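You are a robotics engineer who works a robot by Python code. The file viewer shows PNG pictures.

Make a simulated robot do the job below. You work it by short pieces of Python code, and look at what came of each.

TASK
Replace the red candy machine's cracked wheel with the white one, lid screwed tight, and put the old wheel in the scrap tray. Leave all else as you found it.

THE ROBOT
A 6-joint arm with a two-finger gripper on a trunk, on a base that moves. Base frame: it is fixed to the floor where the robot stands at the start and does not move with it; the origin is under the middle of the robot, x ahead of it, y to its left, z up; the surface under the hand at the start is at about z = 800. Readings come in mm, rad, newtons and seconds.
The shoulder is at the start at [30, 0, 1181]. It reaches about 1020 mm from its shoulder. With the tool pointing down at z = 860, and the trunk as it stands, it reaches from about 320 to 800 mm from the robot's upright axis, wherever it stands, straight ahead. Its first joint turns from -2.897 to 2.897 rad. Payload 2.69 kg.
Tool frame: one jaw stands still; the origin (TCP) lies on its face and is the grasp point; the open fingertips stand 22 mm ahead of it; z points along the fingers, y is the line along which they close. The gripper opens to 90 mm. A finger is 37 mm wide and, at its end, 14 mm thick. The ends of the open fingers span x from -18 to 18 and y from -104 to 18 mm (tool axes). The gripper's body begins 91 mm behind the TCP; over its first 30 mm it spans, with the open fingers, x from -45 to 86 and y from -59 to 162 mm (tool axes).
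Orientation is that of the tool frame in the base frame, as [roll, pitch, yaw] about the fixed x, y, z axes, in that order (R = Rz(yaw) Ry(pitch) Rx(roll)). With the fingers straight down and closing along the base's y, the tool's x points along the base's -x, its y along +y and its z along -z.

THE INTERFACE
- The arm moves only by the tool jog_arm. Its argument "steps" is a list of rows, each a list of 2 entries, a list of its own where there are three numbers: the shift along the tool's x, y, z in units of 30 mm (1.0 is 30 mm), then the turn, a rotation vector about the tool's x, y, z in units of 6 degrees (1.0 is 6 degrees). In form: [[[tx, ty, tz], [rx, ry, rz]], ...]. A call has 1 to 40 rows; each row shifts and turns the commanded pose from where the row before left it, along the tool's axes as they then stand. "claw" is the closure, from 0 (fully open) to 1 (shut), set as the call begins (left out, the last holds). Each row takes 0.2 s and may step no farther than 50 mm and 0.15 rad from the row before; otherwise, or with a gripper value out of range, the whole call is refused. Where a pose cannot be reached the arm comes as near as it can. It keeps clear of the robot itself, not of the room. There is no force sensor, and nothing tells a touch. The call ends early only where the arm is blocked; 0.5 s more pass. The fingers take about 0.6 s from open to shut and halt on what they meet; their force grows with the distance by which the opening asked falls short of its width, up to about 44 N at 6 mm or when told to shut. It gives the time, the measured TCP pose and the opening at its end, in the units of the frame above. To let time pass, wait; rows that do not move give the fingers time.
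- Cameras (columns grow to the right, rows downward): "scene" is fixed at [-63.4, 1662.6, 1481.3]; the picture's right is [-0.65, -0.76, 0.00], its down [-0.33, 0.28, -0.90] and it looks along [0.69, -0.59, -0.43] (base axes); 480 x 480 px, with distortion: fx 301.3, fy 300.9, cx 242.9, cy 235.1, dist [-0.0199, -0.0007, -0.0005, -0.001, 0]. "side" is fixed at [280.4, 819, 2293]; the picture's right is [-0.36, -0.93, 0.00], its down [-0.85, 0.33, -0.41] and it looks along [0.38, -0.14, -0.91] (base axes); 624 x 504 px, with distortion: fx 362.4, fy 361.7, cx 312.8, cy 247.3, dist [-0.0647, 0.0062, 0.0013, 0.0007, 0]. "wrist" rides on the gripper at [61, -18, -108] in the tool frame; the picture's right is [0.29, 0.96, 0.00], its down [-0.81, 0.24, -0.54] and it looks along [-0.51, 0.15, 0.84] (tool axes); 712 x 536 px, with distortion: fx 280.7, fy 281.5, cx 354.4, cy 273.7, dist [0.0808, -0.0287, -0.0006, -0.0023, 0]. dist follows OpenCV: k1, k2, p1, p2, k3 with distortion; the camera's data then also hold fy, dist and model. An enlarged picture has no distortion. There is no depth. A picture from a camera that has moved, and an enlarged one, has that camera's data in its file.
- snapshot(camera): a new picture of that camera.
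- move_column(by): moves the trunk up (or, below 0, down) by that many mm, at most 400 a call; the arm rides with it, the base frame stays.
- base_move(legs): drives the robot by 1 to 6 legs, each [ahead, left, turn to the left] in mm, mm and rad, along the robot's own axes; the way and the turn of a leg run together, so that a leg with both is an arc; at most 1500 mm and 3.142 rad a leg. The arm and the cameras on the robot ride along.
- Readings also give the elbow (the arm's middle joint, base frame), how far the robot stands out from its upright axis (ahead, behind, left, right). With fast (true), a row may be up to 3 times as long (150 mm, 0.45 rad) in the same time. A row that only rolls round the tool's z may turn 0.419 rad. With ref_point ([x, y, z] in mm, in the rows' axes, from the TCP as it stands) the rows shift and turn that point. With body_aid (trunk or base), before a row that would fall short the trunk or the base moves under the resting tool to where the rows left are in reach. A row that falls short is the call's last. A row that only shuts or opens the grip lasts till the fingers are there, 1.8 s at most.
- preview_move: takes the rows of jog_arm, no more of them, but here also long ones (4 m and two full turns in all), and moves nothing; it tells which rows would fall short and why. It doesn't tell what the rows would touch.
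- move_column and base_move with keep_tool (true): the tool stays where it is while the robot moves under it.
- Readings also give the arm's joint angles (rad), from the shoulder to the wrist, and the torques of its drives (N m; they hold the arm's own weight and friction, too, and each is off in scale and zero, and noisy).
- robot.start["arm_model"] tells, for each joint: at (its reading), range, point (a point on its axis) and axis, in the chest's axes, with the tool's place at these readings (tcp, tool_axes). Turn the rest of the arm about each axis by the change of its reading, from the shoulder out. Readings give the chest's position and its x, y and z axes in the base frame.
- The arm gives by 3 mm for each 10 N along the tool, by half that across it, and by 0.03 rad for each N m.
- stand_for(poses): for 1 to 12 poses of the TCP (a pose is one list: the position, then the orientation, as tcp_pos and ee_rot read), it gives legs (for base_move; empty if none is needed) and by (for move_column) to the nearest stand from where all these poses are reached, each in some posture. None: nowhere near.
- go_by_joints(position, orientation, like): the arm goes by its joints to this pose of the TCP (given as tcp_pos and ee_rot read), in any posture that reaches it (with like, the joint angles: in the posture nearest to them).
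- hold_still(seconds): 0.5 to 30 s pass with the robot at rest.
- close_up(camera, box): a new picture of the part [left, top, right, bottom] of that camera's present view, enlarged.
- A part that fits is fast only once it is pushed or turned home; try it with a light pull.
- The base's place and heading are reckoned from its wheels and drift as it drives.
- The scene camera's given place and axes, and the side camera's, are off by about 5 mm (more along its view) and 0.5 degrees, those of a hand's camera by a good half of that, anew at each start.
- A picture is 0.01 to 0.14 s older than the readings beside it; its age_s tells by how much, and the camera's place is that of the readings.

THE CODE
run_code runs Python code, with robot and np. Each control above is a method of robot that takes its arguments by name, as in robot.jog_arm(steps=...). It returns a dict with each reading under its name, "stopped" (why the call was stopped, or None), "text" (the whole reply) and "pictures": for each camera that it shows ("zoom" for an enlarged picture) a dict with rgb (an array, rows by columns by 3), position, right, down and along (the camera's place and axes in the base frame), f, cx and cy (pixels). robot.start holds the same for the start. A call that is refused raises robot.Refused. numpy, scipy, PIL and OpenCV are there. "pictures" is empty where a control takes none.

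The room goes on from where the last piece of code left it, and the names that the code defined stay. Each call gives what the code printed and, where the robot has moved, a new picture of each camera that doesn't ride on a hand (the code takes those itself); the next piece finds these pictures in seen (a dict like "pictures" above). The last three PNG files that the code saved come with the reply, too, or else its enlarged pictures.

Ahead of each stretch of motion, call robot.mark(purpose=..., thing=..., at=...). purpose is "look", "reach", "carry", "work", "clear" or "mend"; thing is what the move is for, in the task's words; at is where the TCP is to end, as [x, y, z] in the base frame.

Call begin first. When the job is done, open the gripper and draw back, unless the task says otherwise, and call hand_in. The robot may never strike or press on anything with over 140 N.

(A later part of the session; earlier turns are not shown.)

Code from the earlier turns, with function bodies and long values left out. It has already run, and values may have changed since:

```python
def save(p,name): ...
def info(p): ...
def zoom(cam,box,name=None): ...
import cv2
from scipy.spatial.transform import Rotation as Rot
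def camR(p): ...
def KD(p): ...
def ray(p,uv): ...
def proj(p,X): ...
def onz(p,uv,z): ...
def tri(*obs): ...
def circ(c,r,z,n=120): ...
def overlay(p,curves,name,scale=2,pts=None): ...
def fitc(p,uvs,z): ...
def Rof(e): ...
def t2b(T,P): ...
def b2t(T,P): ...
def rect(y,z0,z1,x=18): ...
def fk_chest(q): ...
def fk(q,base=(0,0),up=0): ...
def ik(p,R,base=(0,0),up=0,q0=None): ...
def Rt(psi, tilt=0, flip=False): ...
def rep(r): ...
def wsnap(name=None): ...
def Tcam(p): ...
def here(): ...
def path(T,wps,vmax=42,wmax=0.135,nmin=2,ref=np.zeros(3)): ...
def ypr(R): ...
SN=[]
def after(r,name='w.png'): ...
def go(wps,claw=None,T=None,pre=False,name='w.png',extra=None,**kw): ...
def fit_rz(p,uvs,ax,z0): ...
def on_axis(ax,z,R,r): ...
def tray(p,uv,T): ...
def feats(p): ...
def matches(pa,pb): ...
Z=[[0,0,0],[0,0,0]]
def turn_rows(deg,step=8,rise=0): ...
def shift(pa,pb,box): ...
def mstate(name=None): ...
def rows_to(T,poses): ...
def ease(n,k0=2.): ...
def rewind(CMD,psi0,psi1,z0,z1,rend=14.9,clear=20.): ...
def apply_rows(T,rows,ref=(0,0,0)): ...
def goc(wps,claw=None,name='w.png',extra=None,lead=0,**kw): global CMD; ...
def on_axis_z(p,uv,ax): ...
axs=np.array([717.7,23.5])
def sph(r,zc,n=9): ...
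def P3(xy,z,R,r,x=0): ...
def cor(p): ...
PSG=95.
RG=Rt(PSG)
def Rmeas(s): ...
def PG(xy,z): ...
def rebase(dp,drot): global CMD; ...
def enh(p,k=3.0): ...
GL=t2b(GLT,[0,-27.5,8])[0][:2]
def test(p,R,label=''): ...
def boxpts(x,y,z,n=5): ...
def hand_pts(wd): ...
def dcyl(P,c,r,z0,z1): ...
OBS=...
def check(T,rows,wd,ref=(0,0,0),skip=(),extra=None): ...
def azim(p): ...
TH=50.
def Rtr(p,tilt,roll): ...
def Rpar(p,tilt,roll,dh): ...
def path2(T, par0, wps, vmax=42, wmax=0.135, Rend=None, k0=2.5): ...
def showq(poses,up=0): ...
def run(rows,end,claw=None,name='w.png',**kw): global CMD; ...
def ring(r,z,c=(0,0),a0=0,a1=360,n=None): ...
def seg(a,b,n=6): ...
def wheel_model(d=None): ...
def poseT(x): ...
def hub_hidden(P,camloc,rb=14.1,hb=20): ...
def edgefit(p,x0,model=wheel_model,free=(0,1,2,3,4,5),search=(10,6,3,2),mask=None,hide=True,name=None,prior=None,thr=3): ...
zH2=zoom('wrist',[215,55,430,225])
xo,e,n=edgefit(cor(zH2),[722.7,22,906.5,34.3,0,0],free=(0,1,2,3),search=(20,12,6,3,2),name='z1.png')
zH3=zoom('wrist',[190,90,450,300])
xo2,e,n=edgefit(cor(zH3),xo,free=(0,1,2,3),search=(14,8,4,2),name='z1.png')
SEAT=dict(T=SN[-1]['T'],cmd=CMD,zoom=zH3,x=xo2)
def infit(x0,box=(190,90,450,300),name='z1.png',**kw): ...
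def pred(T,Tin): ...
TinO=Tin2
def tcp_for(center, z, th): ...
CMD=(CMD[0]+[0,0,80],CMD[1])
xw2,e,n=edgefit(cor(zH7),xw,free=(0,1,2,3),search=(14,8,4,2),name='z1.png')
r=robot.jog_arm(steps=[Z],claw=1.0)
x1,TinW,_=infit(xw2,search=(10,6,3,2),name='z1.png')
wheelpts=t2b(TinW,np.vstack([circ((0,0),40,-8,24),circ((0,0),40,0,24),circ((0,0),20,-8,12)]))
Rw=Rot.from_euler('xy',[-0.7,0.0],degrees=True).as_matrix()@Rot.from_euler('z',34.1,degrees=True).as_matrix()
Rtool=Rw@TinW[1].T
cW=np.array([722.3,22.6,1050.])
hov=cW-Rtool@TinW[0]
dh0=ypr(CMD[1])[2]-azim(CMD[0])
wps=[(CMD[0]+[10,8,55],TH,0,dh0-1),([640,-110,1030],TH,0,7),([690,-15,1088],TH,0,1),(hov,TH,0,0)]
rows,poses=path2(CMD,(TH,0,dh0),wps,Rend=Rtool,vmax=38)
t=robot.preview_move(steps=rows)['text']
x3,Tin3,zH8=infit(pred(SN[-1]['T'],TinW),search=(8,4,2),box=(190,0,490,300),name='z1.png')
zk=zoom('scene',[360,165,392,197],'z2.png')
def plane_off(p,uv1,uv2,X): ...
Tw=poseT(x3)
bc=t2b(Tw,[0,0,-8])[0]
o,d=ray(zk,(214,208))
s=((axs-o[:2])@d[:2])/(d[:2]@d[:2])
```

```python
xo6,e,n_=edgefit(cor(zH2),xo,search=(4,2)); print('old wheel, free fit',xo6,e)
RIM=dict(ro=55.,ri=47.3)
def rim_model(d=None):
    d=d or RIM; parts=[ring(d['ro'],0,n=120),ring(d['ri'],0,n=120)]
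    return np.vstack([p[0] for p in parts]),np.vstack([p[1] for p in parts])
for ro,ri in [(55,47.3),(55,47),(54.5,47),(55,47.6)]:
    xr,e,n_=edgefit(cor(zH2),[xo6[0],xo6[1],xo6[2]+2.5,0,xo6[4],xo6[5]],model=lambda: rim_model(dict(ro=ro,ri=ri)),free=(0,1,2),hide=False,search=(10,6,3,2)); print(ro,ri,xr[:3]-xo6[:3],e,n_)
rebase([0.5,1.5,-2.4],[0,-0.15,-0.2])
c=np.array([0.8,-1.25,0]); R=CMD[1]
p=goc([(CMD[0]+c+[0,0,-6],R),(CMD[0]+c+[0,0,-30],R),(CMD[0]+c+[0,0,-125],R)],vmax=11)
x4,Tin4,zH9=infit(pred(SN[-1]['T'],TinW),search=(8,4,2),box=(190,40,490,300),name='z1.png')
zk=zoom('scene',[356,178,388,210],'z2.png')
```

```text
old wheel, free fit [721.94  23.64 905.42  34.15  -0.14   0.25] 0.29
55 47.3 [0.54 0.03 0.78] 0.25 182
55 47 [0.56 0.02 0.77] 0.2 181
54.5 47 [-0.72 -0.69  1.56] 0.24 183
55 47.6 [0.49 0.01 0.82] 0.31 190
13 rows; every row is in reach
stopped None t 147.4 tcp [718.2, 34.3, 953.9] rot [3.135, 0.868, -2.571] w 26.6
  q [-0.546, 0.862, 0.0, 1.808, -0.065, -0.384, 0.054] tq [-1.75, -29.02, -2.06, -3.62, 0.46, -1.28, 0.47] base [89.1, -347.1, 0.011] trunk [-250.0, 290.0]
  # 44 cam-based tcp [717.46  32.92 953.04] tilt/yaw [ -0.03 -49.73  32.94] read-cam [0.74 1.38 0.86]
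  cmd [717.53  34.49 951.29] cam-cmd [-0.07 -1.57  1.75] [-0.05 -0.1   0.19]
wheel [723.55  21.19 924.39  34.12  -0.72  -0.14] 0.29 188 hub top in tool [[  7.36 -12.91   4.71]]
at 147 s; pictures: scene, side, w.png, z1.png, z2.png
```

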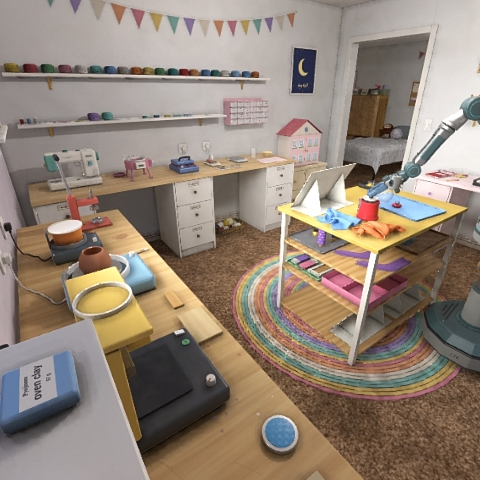

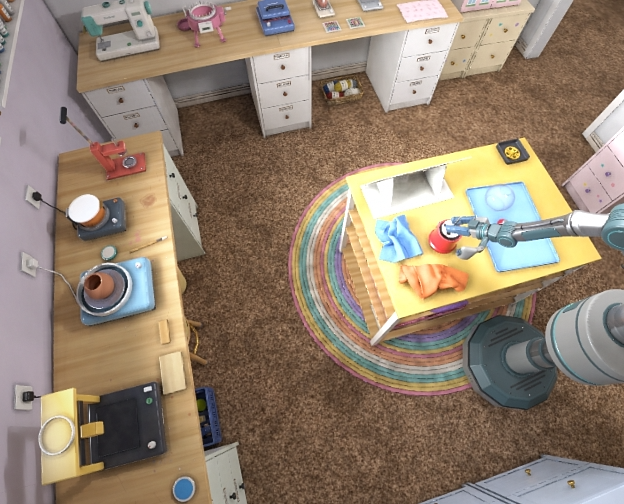

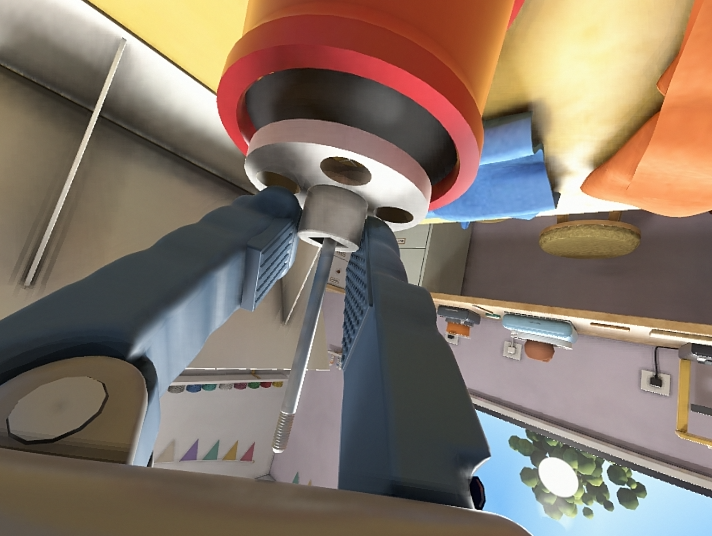

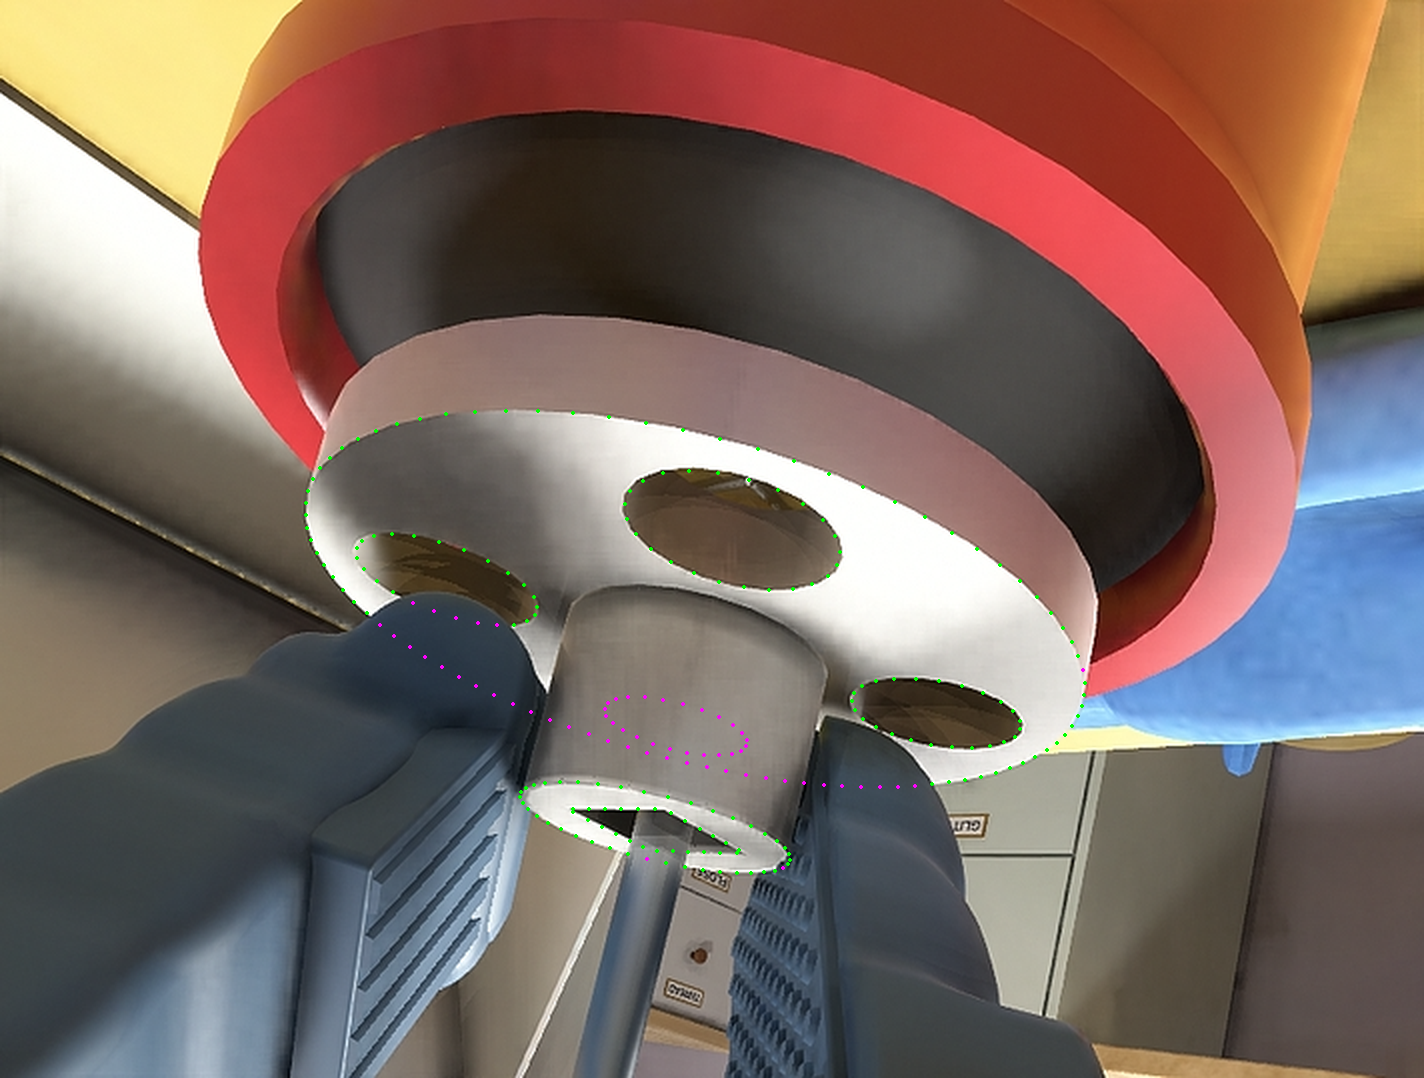

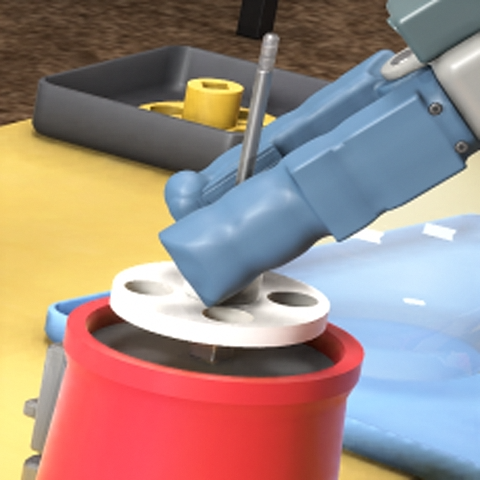

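```python
RIM=dict(ro=54.8,ri=47.0)
def rimfit(z,x0,name=None,mask=None,free=(0,1,2,4,5)):
    return edgefit(cor(z),x0,model=rim_model,free=free,hide=False,search=(14,8,4,2),name=name,mask=mask)
xr0=rimfit(zH2,[xo6[0],xo6[1],xo6[2]+1,0,0,0]); print('ref 1',xr0,xr0[0][:3]-xo6[:3])
xo7=edgefit(cor(zH3),xo2,search=(4,2))[0]; xr1=rimfit(zH3,[xo7[0],xo7[1],xo7[2]+1,0,0,0]); print('ref 2',xo7,xr1,xr1[0][:3]-xo7[:3])
hullW=proj(cor(zH9),t2b(poseT(x4),np.vstack([circ((0,0),41,0),circ((0,0),41,-8.5)]))).astype(np.float32); hull=cv2.convexHull(hullW)
mk=lambda uv: np.array([cv2.pointPolygonTest(hull,(float(a),float(b)),True)<-3 for a,b in uv])&(uv[:,1]<350)
xr=rimfit(zH9,[722.3,22,907,0,0,0],name='z1.png',mask=mk); print(xr)
bc=t2b(poseT(x4),[0,0,-8])[0]; print('bore bottom - rim centre',bc-xr[0][:3])
print('rod lateral at hub top',plane_off(cor(zH9),(303,535),(330.5,415),t2b(poseT(x4),[0,0,20])[0]),'at bottom',plane_off(cor(zH9),(303,535),(330.5,415),bc))
zk=zoom('scene',[360,190,378,208],'z2.png')
```

```text
ref 1 (array([722.04,  23.41, 906.49,   0.  ,  -0.08,   0.22]), 0.15, 182) [ 0.1  -0.23  1.07]
ref 2 [722.65  22.72 907.12  34.25  -0.08   0.29] (array([721.53,  22.4 , 908.55,   0.  ,  -0.2 ,   0.11]), 0.48, 126) [-1.13 -0.32  1.44]
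(array([722.3 ,  21.51, 907.02,   0.  ,   0.26,  -0.56]), 0.33, 95)
bore bottom - rim centre [ 1.27 -0.42  9.37]
rod lateral at hub top (-0.5636936054018823, array([-0.58,  0.81, -0.02])) at bottom (-0.45903133347911834, array([-0.58,  0.81, -0.02]))
at 147 s; pictures: z1.png, z2.png
```

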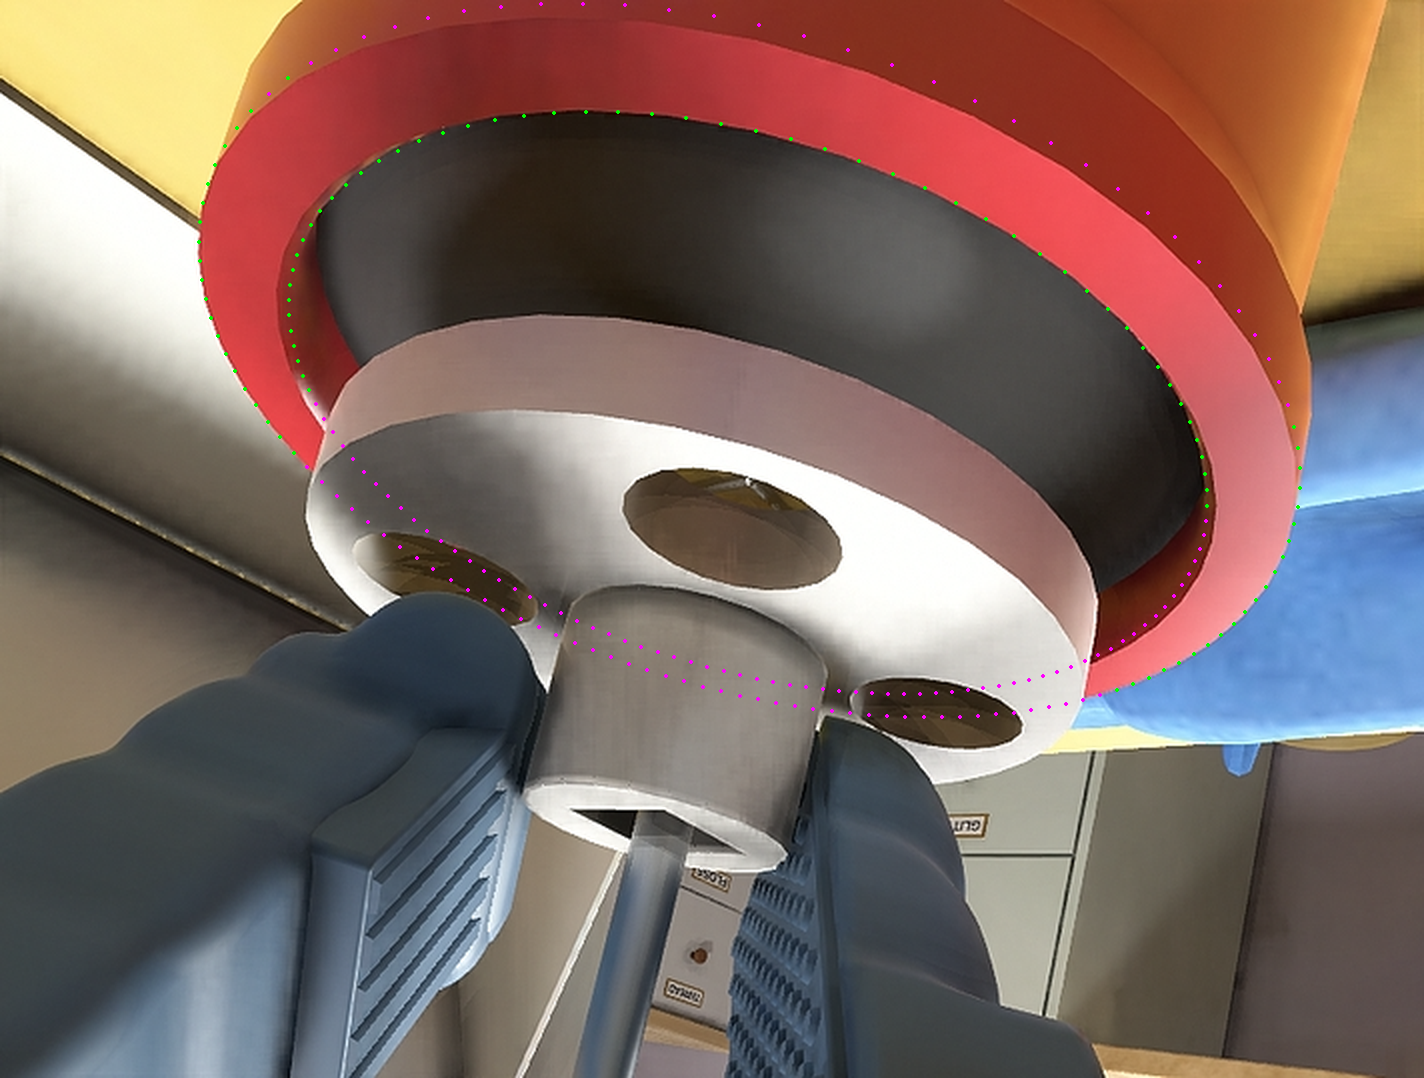

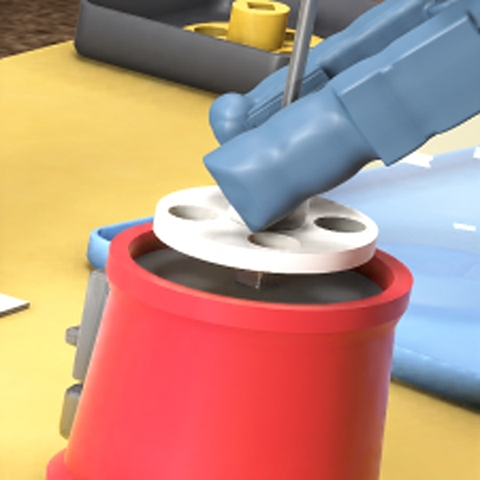

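```python
best=[]
for ro in (53.5,54,54.5):
  for ri in (47.5,48,48.5):
    RIM=dict(ro=ro,ri=ri); x,e,n_=edgefit(cor(zH2),[xo6[0],xo6[1],xo6[2]+2.5,0,xo6[4],xo6[5]],model=rim_model,free=(0,1,2),hide=False,search=(6,3,2)); best.append((e,ro,ri,(x[:3]-xo6[:3]).round(2),n_))
for b in sorted(best,key=lambda b:b[0]): print(b)
RIM=dict(ro=54,ri=48)
xr=edgefit(cor(zH9),[722.3,21.5,908.5,0,-0.1,0.2],model=rim_model,free=(0,1,2),hide=False,search=(8,4,2),name='z1.png',mask=mk); print(xr,bc-xr[0][:3])
# scene: disc against the rod
o,d=ray(zk,(265.5,238)); s=((axs-o[:2])@d[:2])/(d[:2]@d[:2]); print('scene',plane_off(zk,(309,2),(258,275),o+s*d))
```

```text
(0.32, 54, 47.5, array([-1.55, -1.16,  2.09]), 210)
(0.34, 54.5, 48, array([-0.15, -0.33,  1.25]), 198)
(0.39, 54.5, 47.5, array([-0.81, -0.73,  1.61]), 217)
(0.54, 53.5, 48.5, array([-0.31, -0.06,  1.82]), 96)
(0.59, 54.5, 48.5, array([0.64, 0.37, 0.83]), 162)
(0.62, 53.5, 48, array([1.05, 0.6 , 1.2 ]), 111)
(0.65, 54, 48.5, array([0.01, 0.27, 1.28]), 130)
(0.73, 54, 48, array([1.06, 0.51, 0.96]), 139)
(0.8, 53.5, 47.5, array([0.73, 0.47, 1.31]), 138)
(array([722.4 ,  21.52, 907.33,   0.  ,  -0.1 ,   0.2 ]), 0.36, 88) [ 1.17 -0.43  9.06]
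scene (-0.2056438001476819, array([ 0.9 ,  0.43, -0.  ]))
at 147 s; pictures: z1.png
```

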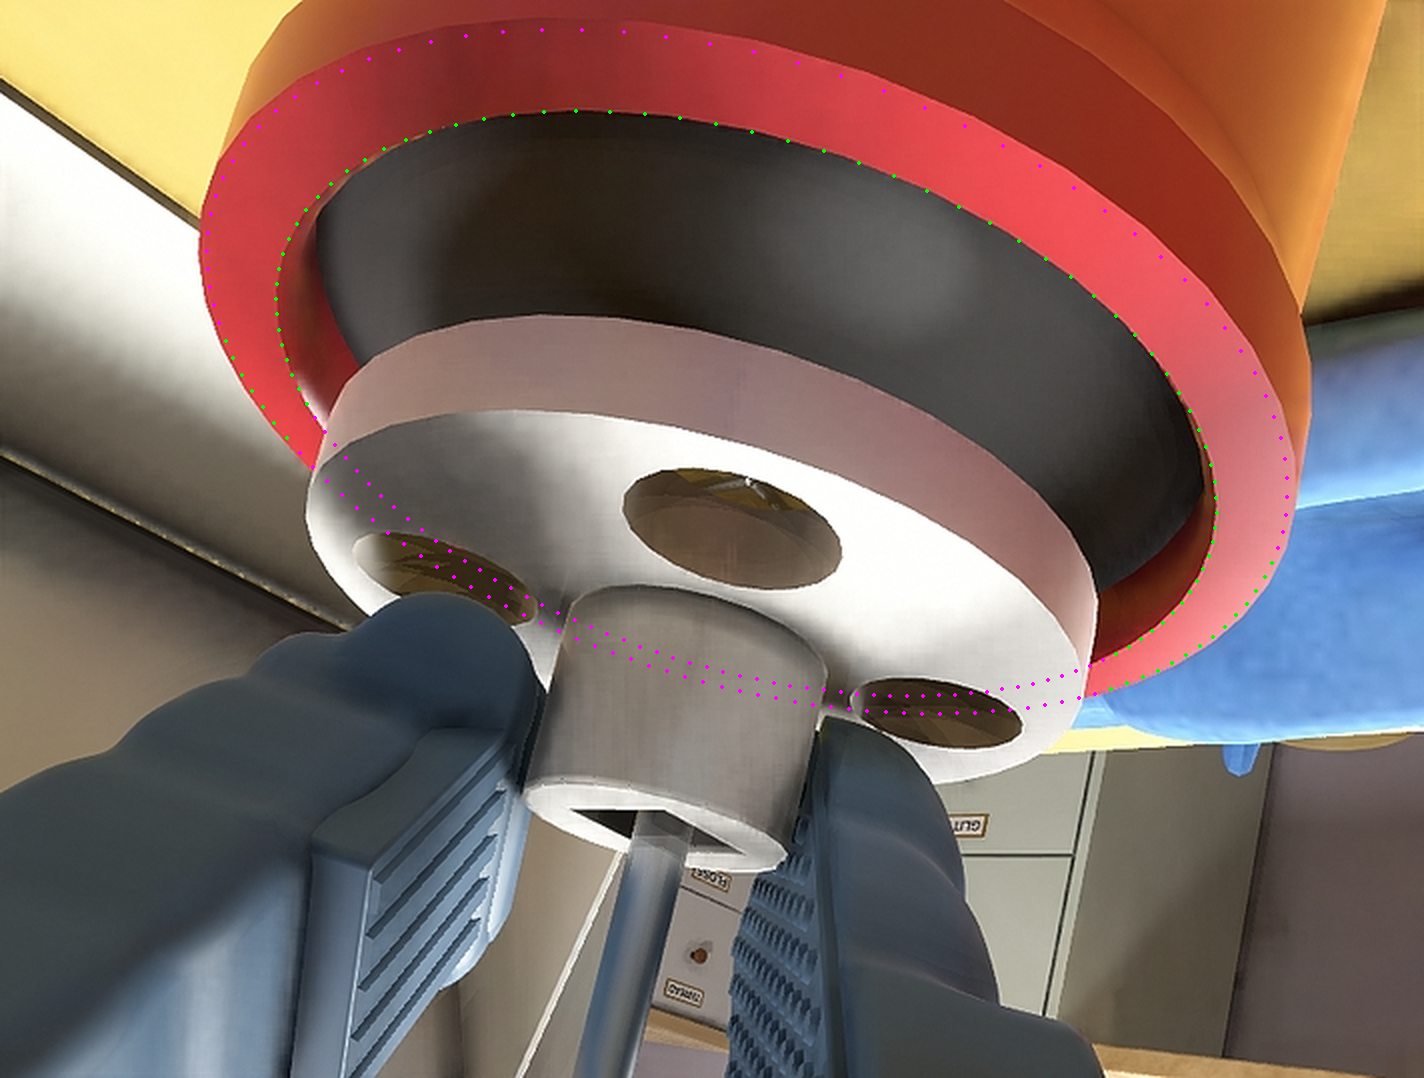

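```python
RIM=dict(ro=55,ri=48)
c=np.array([-0.7,0.5,0]); R=CMD[1]
p=goc([(CMD[0]+c+[0,0,-4],R),(CMD[0]+c+[0,0,-13],R)],vmax=4)
def seatcheck(name='z1.png'):
    x,Ti,z=infit(pred(SN[-1]['T'],TinW),search=(8,4,2),box=(190,60,490,310),name=None)
    hull=cv2.convexHull(proj(cor(z),t2b(poseT(x),np.vstack([circ((0,0),41,0),circ((0,0),41,-8.5)]))).astype(np.float32))
    mk=lambda uv: np.array([cv2.pointPolygonTest(hull,(float(a),float(b)),True)<-3 for a,b in uv])&(uv[:,1]<380)&~((uv[:,0]<290)&(uv[:,1]>235))
    xr=edgefit(cor(z),[722.4,22,907.3,0,-0.1,0.2],model=rim_model,free=(0,1,2),hide=False,search=(12,8,4,2),name=name,mask=mk); print('rim',xr,'disc top - rim',x[:3]-xr[0][:3]); return x,xr[0]
x5,xr5=seatcheck(); zk=zoom('scene',[360,190,378,208],'z2.png')
```

```text
6 rows; every row is in reach
stopped None t 149.2 tcp [716.6, 34.8, 940.0] rot [3.135, 0.868, -2.571] w 26.6
  q [-0.546, 0.887, 0.0, 1.805, -0.065, -0.407, 0.054] tq [-1.1, -28.36, -2.0, -2.49, 0.41, -0.93, 0.51] base [89.1, -347.1, 0.011] trunk [-250.0, 290.0]
  # 45 cam-based tcp [717.5   32.93 940.23] tilt/yaw [  0.15 -49.76  32.91] read-cam [-0.9   1.87 -0.23]
  cmd [716.83  34.99 938.29] cam-cmd [ 0.67 -2.06  1.94] [ 0.06 -0.05  0.3 ]
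wheel [723.57  21.23 911.58  34.07  -0.58  -0.12] 0.28 188 hub top in tool [[  7.36 -12.93   4.66]]
rim (array([723.73,  21.97, 907.01,   0.  ,  -0.1 ,   0.2 ]), 0.28, 149) disc top - rim [-0.16 -0.74  4.57]
at 149 s; pictures: scene, side, w.png, z1.png, z2.png
```

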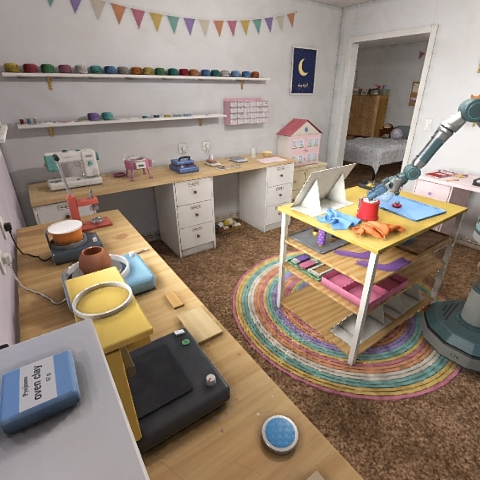

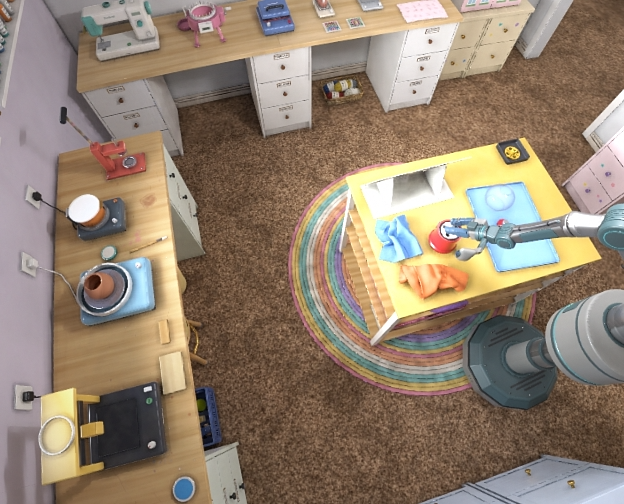

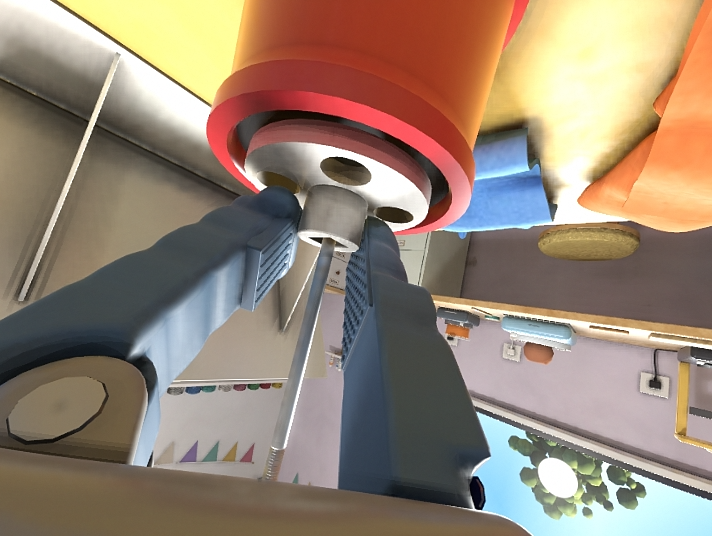

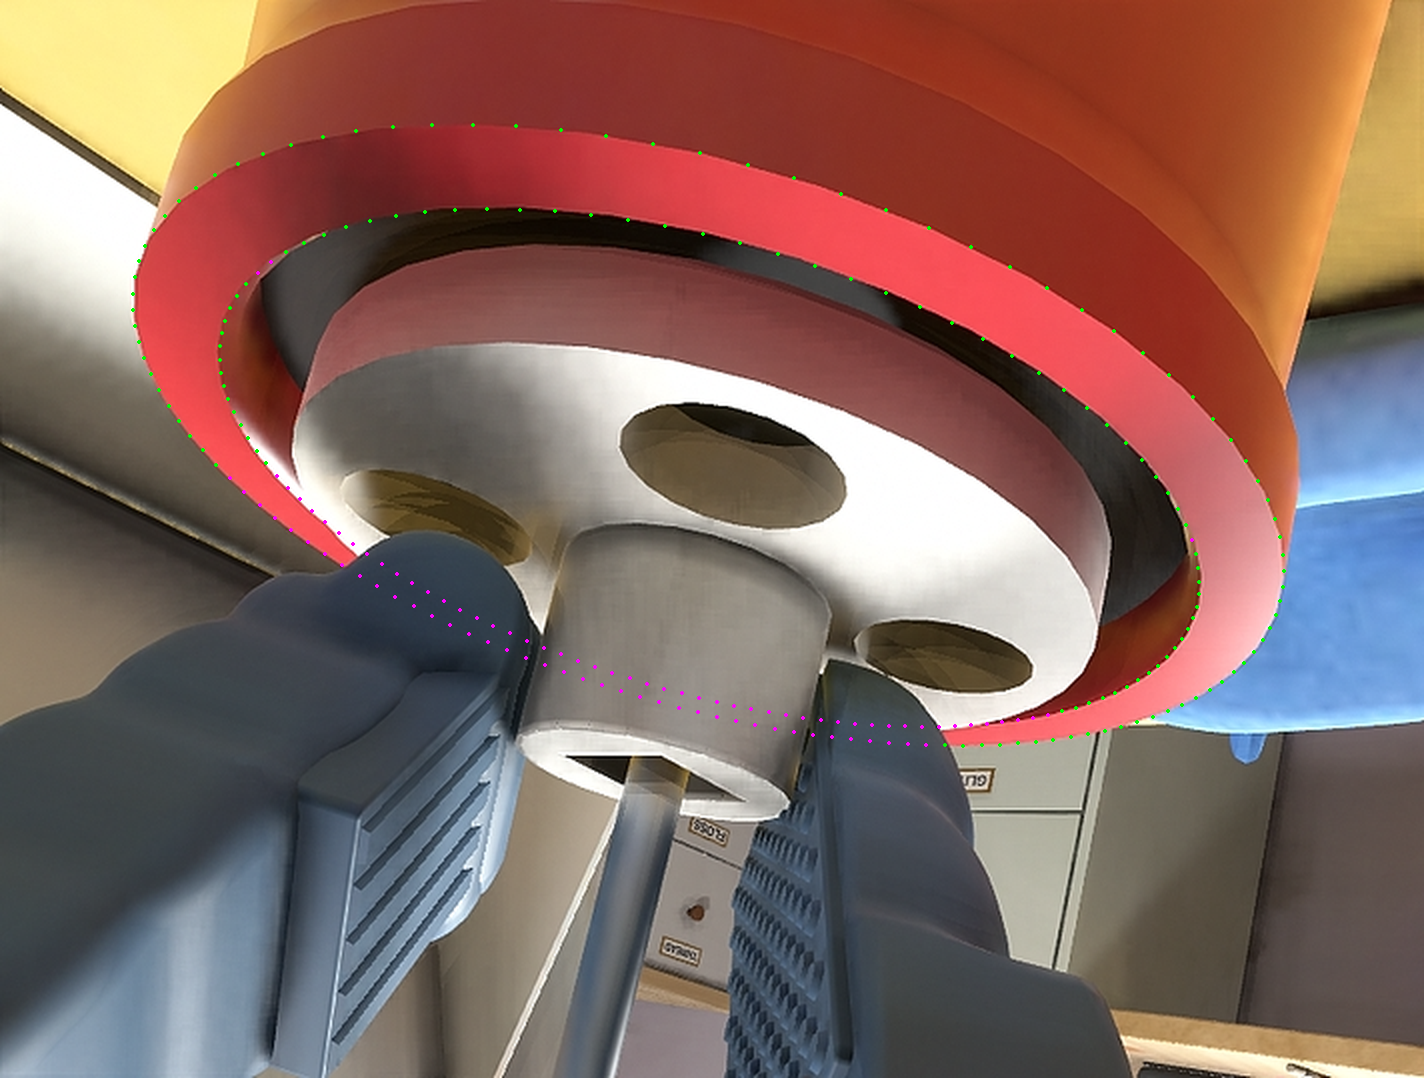

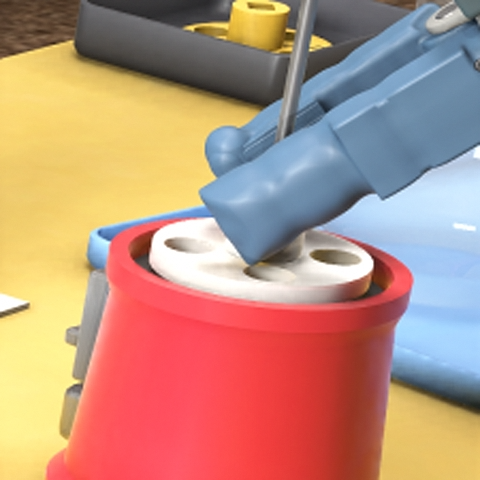

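```python
robot.mark(purpose='work',thing="press the white wheel home",at=list(CMD[0]+[0,0,-5]))
p=goc([(CMD[0]+[-0.2,0.4,-9.5],CMD[1])],vmax=3.5)
x6,xr6=seatcheck(); zk=zoom('scene',[360,190,378,208],'z2.png')
xr=edgefit(cor(zH3),[xo7[0],xo7[1],xo7[2]+1,0,-0.1,0.2],model=rim_model,free=(0,1,2),hide=False,search=(12,8,4,2)); print('old wheel seated: disc top - rim',xo7[:3]-xr[0][:3],xr[1])
```

```text
4 rows; every row is in reach
stopped None t 150.3 tcp [716.0, 34.3, 934.1] rot [3.133, 0.87, -2.575] w 26.6
  q [-0.548, 0.901, 0.0, 1.799, -0.061, -0.417, 0.054] tq [-2.52, -23.67, -1.92, -0.31, 0.38, 0.25, 0.4] base [89.1, -347.1, 0.011] trunk [-250.0, 290.0]
  # 46 cam-based tcp [716.18  32.71 935.15] tilt/yaw [  0.46 -49.88  32.54] read-cam [-0.18  1.59 -1.05]
  cmd [716.63  35.39 928.79] cam-cmd [-0.45 -2.68  6.36] [ 0.3  -0.05  0.17]
wheel [722.17  21.18 906.52  34.02  -0.14   0.26] 0.27 190 hub top in tool [[  7.28 -12.98   4.66]]
rim (array([722.96,  21.76, 907.45,   0.  ,  -0.1 ,   0.2 ]), 0.27, 107) disc top - rim [-0.79 -0.58 -0.93]
old wheel seated: disc top - rim [-0.37  0.02 -0.91] 0.26
at 150 s; pictures: scene, side, w.png, z1.png, z2.png
```

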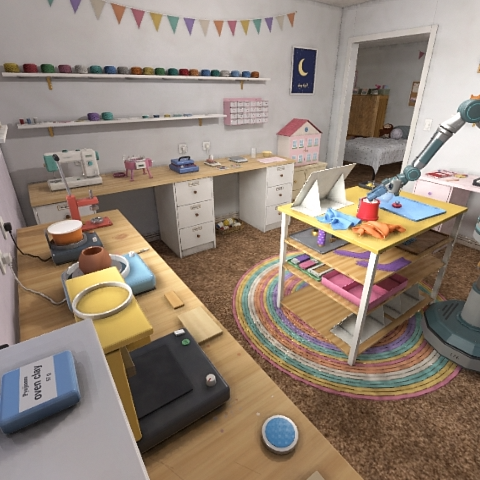

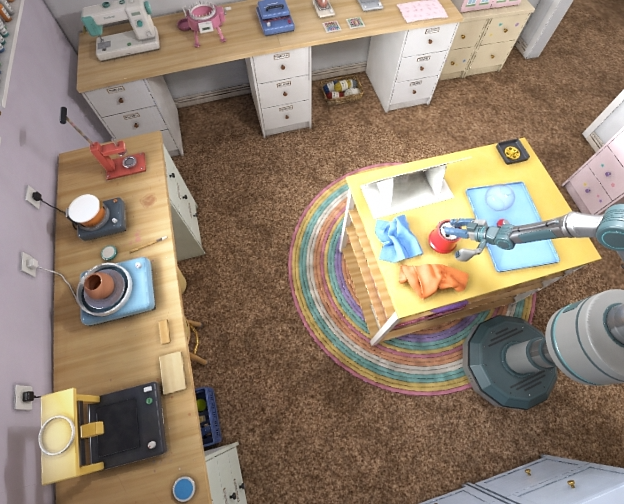

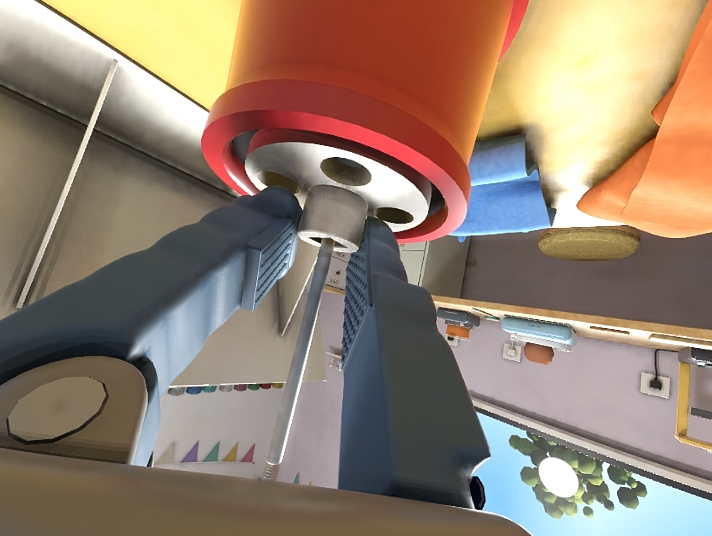

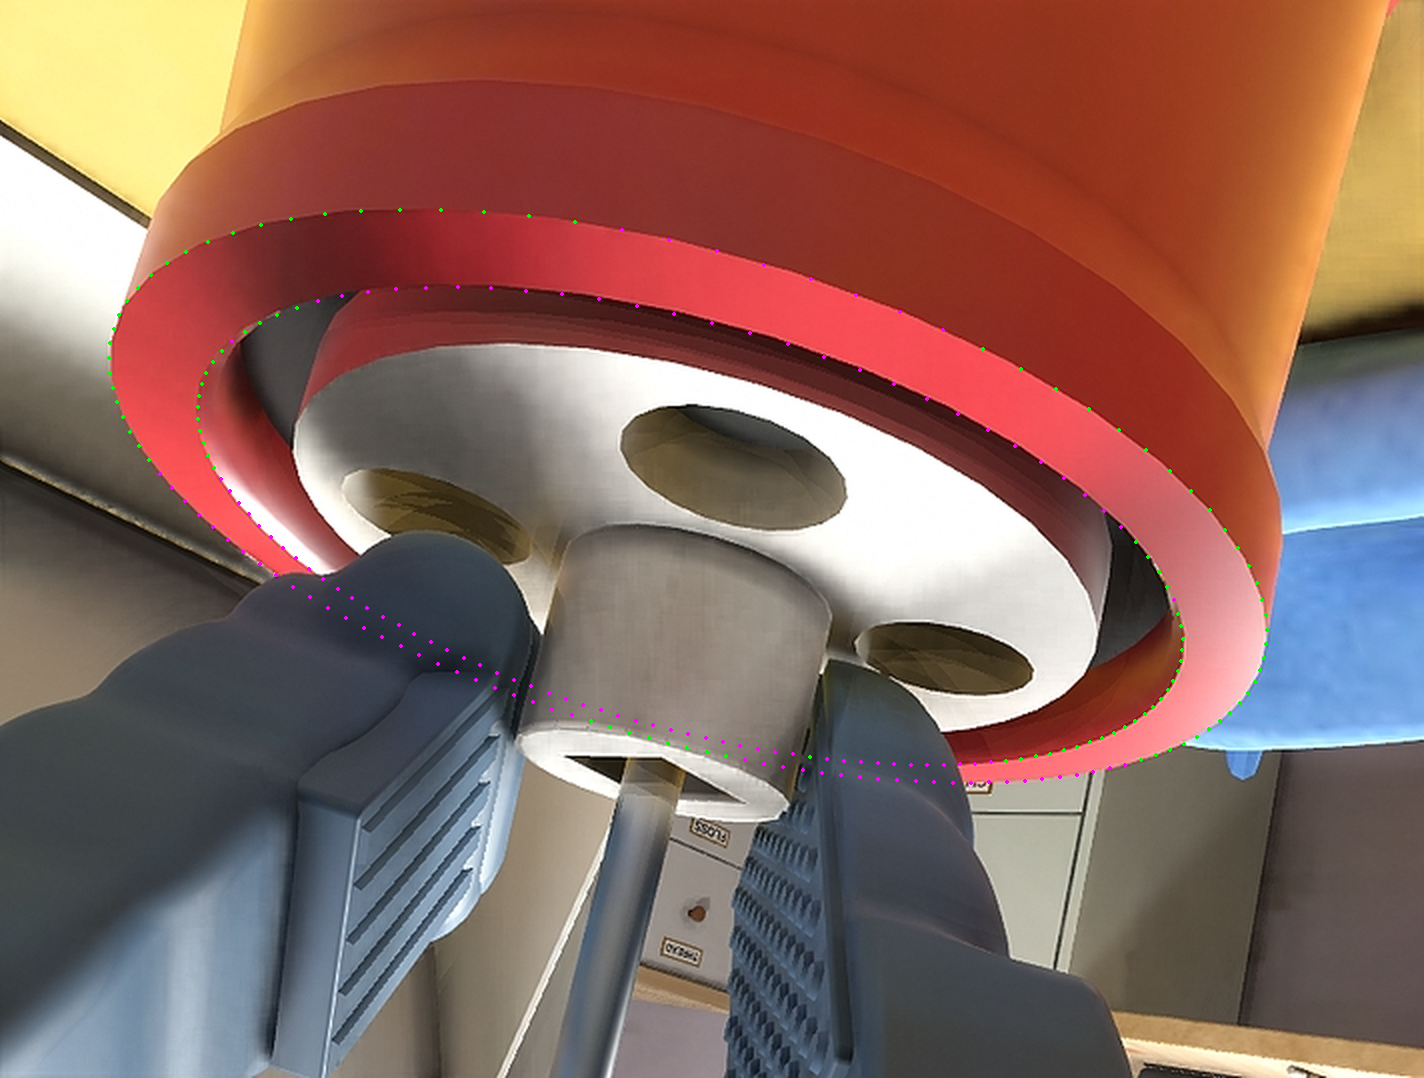

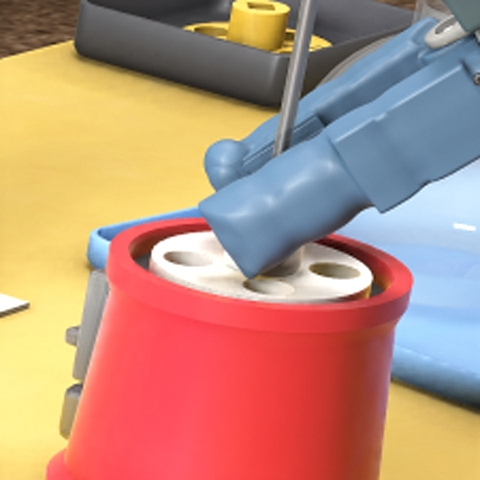

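```python
base0=CMD[0].copy(); R=CMD[1]
poses=[(base0+[0,0,z],R) for z in (-3,-6,-6,-6,-1,4,7,8)]
rows=rows_to(CMD,poses); p=run(rows,poses[-1])
x7,xr7=seatcheck(None)
```

```text
stopped None t 152.2 tcp [715.5, 35.4, 940.3] rot [3.136, 0.866, -2.571] w 26.6
  q [-0.548, 0.888, 0.0, 1.805, -0.059, -0.41, 0.049] tq [-2.69, -29.46, -2.01, -2.4, 0.44, -1.15, 0.48] base [89.2, -347.1, 0.011] trunk [-250.0, 290.0]
  # 47 cam-based tcp [716.28  33.51 939.3 ] tilt/yaw [  0.21 -49.74  32.72] read-cam [-0.78  1.89  1.  ]
  cmd [716.63  35.39 936.79] cam-cmd [-0.35 -1.87  2.51] [ 0.09 -0.02  0.16]
wheel [722.03  21.96 910.84  34.13  -0.05   0.7 ] 0.26 189 hub top in tool [[  7.23 -12.96   4.51]]
rim (array([722.92,  22.6 , 907.47,   0.  ,  -0.1 ,   0.2 ]), 0.27, 134) disc top - rim [-0.89 -0.64  3.37]
at 152 s; pictures: scene, side, w.png
```

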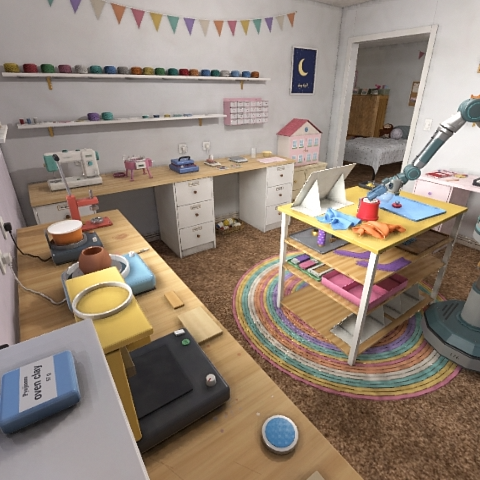

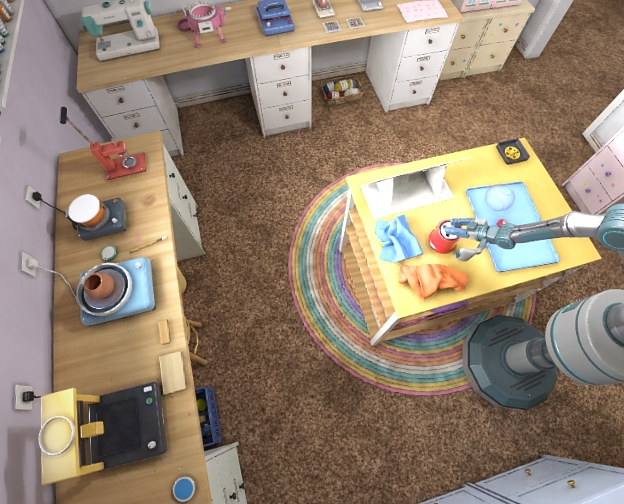

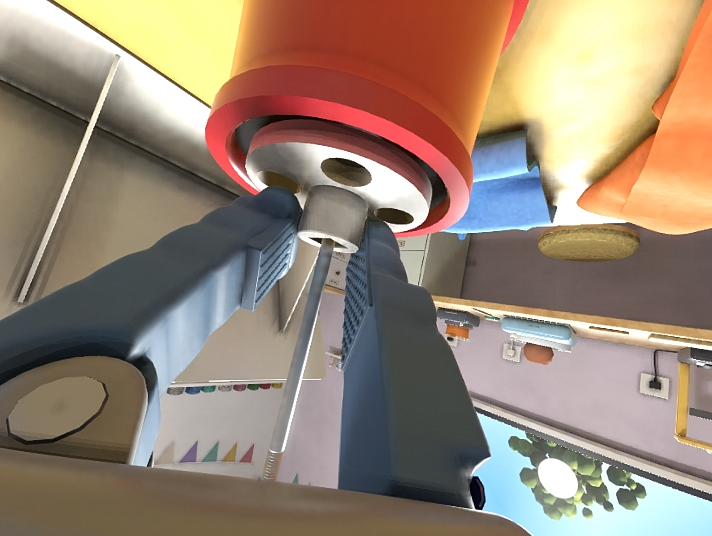

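```python
R=CMD[1]; b=base0+[0.5,0.3,0]
poses=[(b+[0,0,z],R) for z in (5,1,-3,-5,-5,-1,2.5)]
rows=rows_to(CMD,poses); p=run(rows,poses[-1])
x7,xr7=seatcheck(None)
```

```text
stopped None t 153.8 tcp [717.0, 35.3, 935.7] rot [-3.141, 0.869, -2.568] w 26.6
  q [-0.55, 0.901, 0.0, 1.796, -0.047, -0.415, 0.038] tq [-1.98, -28.05, -1.83, -2.18, 0.3, -0.73, 0.52] base [89.1, -347.1, 0.011] trunk [-250.0, 290.0]
  # 48 cam-based tcp [715.51  35.64 934.43] tilt/yaw [  0.03 -49.86  32.89] read-cam [ 1.49 -0.34  1.27]
  cmd [717.13  35.69 931.29] cam-cmd [-1.62 -0.04  3.14] [ 0.06 -0.19  0.18]
wheel [721.34  24.08 906.    34.18  -0.05   0.5 ] 0.28 189 hub top in tool [[  7.23 -12.96   4.49]]
rim (array([721.26,  24.07, 906.91,   0.  ,  -0.1 ,   0.2 ]), 0.45, 115) disc top - rim [ 0.09  0.01 -0.91]
at 154 s; pictures: scene, side, w.png
```

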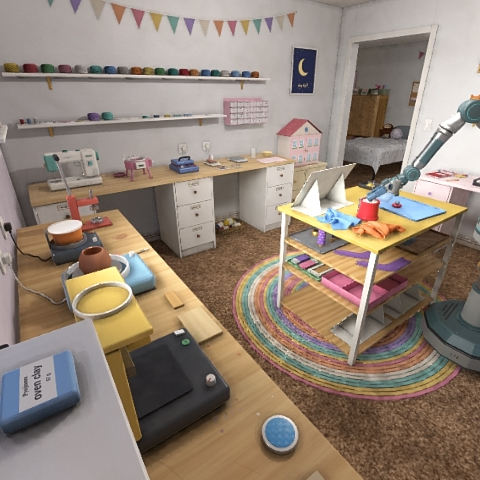

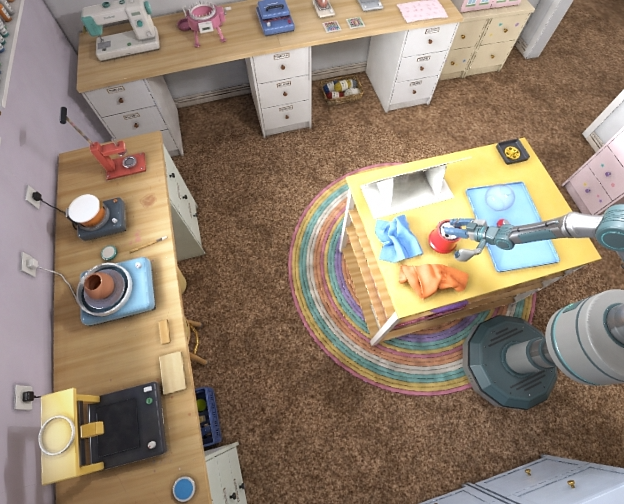

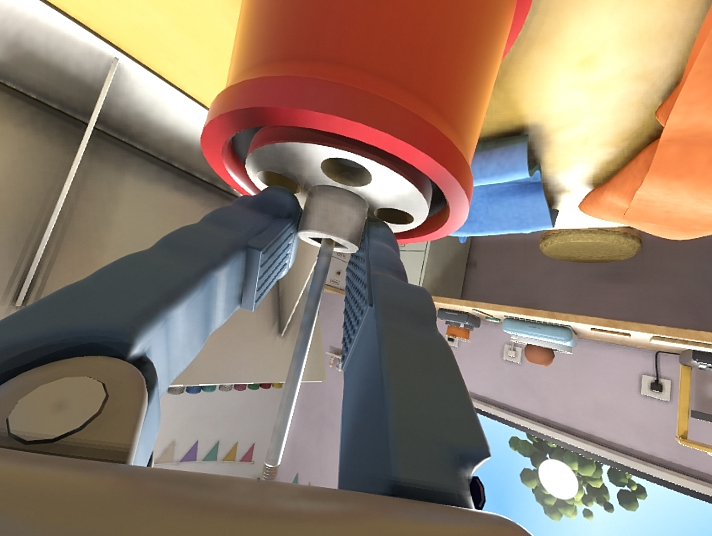

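```python
rebase([-0.6,-1.0,2.0],[0.05,-0.1,0.15])
R=CMD[1]
robot.mark(purpose='clear',thing="the white wheel",at=list(CMD[0]+R@[0,7,-45]))
rows=[Z]+path(CMD,[(CMD[0]+R@[0,3,-6]+[0,0,3],R),(CMD[0]+R@[0,8,-48],R)],vmax=20); end=apply_rows(CMD,rows)
p=run(rows,end,claw=0.5)
zH10=zoom('wrist',[215,55,430,225])
xn=edgefit(cor(zH10),[722.3,22.5,906,34,0,0],search=(20,12,6,3,2),name='z1.png'); print(xn)
xr=edgefit(cor(zH10),[*xn[0][:2],xn[0][2]+1,0,-0.1,0.2],model=rim_model,free=(0,1,2),hide=False,search=(12,8,4,2)); print('disc top - rim',xn[0][:3]-xr[0][:3],xr[1])
hovG=P3(GL,968,RG,33); farp=CMD[0]-CMD[1][:,2]*62
rollG=PSG-azim(hovG)
wps=[(farp,46,0,0),([700,-170,1020],22,45,0),(hovG+[-12,22,26],2,rollG-8,0),(hovG,0,rollG,0)]
rows,poses=path2(CMD,(TH,0,0),wps); t=robot.preview_move(steps=rows)['text']; print(len(rows),t); OBS.pop('white',None); check(CMD,rows,70); showq(poses)
```

```text
stopped None t 155.6 tcp [681.4, 20.6, 965.4] rot [3.137, 0.868, -2.572] w 45.2
  q [-0.56, 0.789, 0.0, 1.941, -0.028, -0.445, 0.03] tq [-1.92, -27.2, -1.8, -2.95, 0.39, -1.07, 0.49] base [89.1, -347.1, 0.011] trunk [-250.0, 290.0]
  # 49 cam-based tcp [682.25  19.3  964.15] tilt/yaw [  0.18 -49.72  32.62] read-cam [-0.85  1.3   1.25]
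  cmd [681.42  21.48 964.28] cam-cmd [ 0.83 -2.18 -0.14] [ 0.01  0.09 -0.11]
(array([723.47,  21.5 , 905.92,  34.3 ,  -0.05,   0.23]), 0.26, 207)
disc top - rim [ 0.15 -0.72 -0.87] 0.26
17 every row is in reach
{'base': (27.0, 'mov', 1), 'rod': (21.5, 'fix', 1), 'globe': (18.0, 'fix', 17), 'lid': (112.7, 'fix', 17), 'table': (134.0, 'mov', 1), 'scrap': (245.7, 'mov', 17), 'easel': (155.1, 'mov', 1), 'easel2': (146.0, 'mov', 11)}
1 [676.  19. 970.] [-0.58  0.78  0.    1.95  0.01 -0.45 -0.01] 0.0
2 [658.  11. 986.] [-0.59  0.71  0.    2.01  0.01 -0.43 -0.  ] 0.0
3 [ 642.   -4. 1004.] [-0.58  0.64  0.    2.07  0.01 -0.37 -0.  ] 0.0
4 [ 644.  -24. 1009.] [-0.55  0.61  0.    2.07  0.01 -0.29 -0.04] 0.0
5 [ 651.  -48. 1013.] [-0.51  0.59  0.    2.05  0.01 -0.19 -0.13] 0.0
6 [ 660.  -75. 1016.] [-0.47  0.57  0.    2.03  0.01 -0.08 -0.27] 0.0
7 [ 672. -104. 1018.] [-0.42  0.57  0.    1.98 -0.01  0.04 -0.4 ] 0.0
8 [ 684. -132. 1019.] [-0.36  0.58  0.    1.93 -0.    0.15 -0.58] 0.0
9 [ 696. -160. 1020.] [-0.31  0.59  0.    1.87 -0.    0.27 -0.73] 0.0
10 [ 707. -186. 1020.] [-0.27  0.61  0.    1.81 -0.    0.38 -0.86] 0.0
11 [ 718. -212. 1018.] [-0.22  0.65  0.    1.73 -0.    0.49 -0.99] 0.0
12 [ 730. -238. 1014.] [-0.18  0.69  0.    1.64 -0.    0.61 -1.12] 0.0
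13 [ 742. -263. 1008.] [-0.13  0.75  0.    1.55 -0.    0.72 -1.26] 0.0
14 [ 754. -287. 1001.] [-0.09  0.8   0.    1.45 -0.    0.82 -1.39] 0.0
15 [ 766. -310.  990.] [-0.06  0.86  0.    1.36 -0.    0.89 -1.52] 0.0
16 [ 772. -322.  974.] [-0.04  0.91  0.    1.31 -0.    0.91 -1.6 ] 0.0
17 [ 775. -326.  968.] [-0.03  0.93  0.    1.3  -0.    0.92 -1.63] 0.0
at 156 s; pictures: scene, side, w.png, z1.png
```

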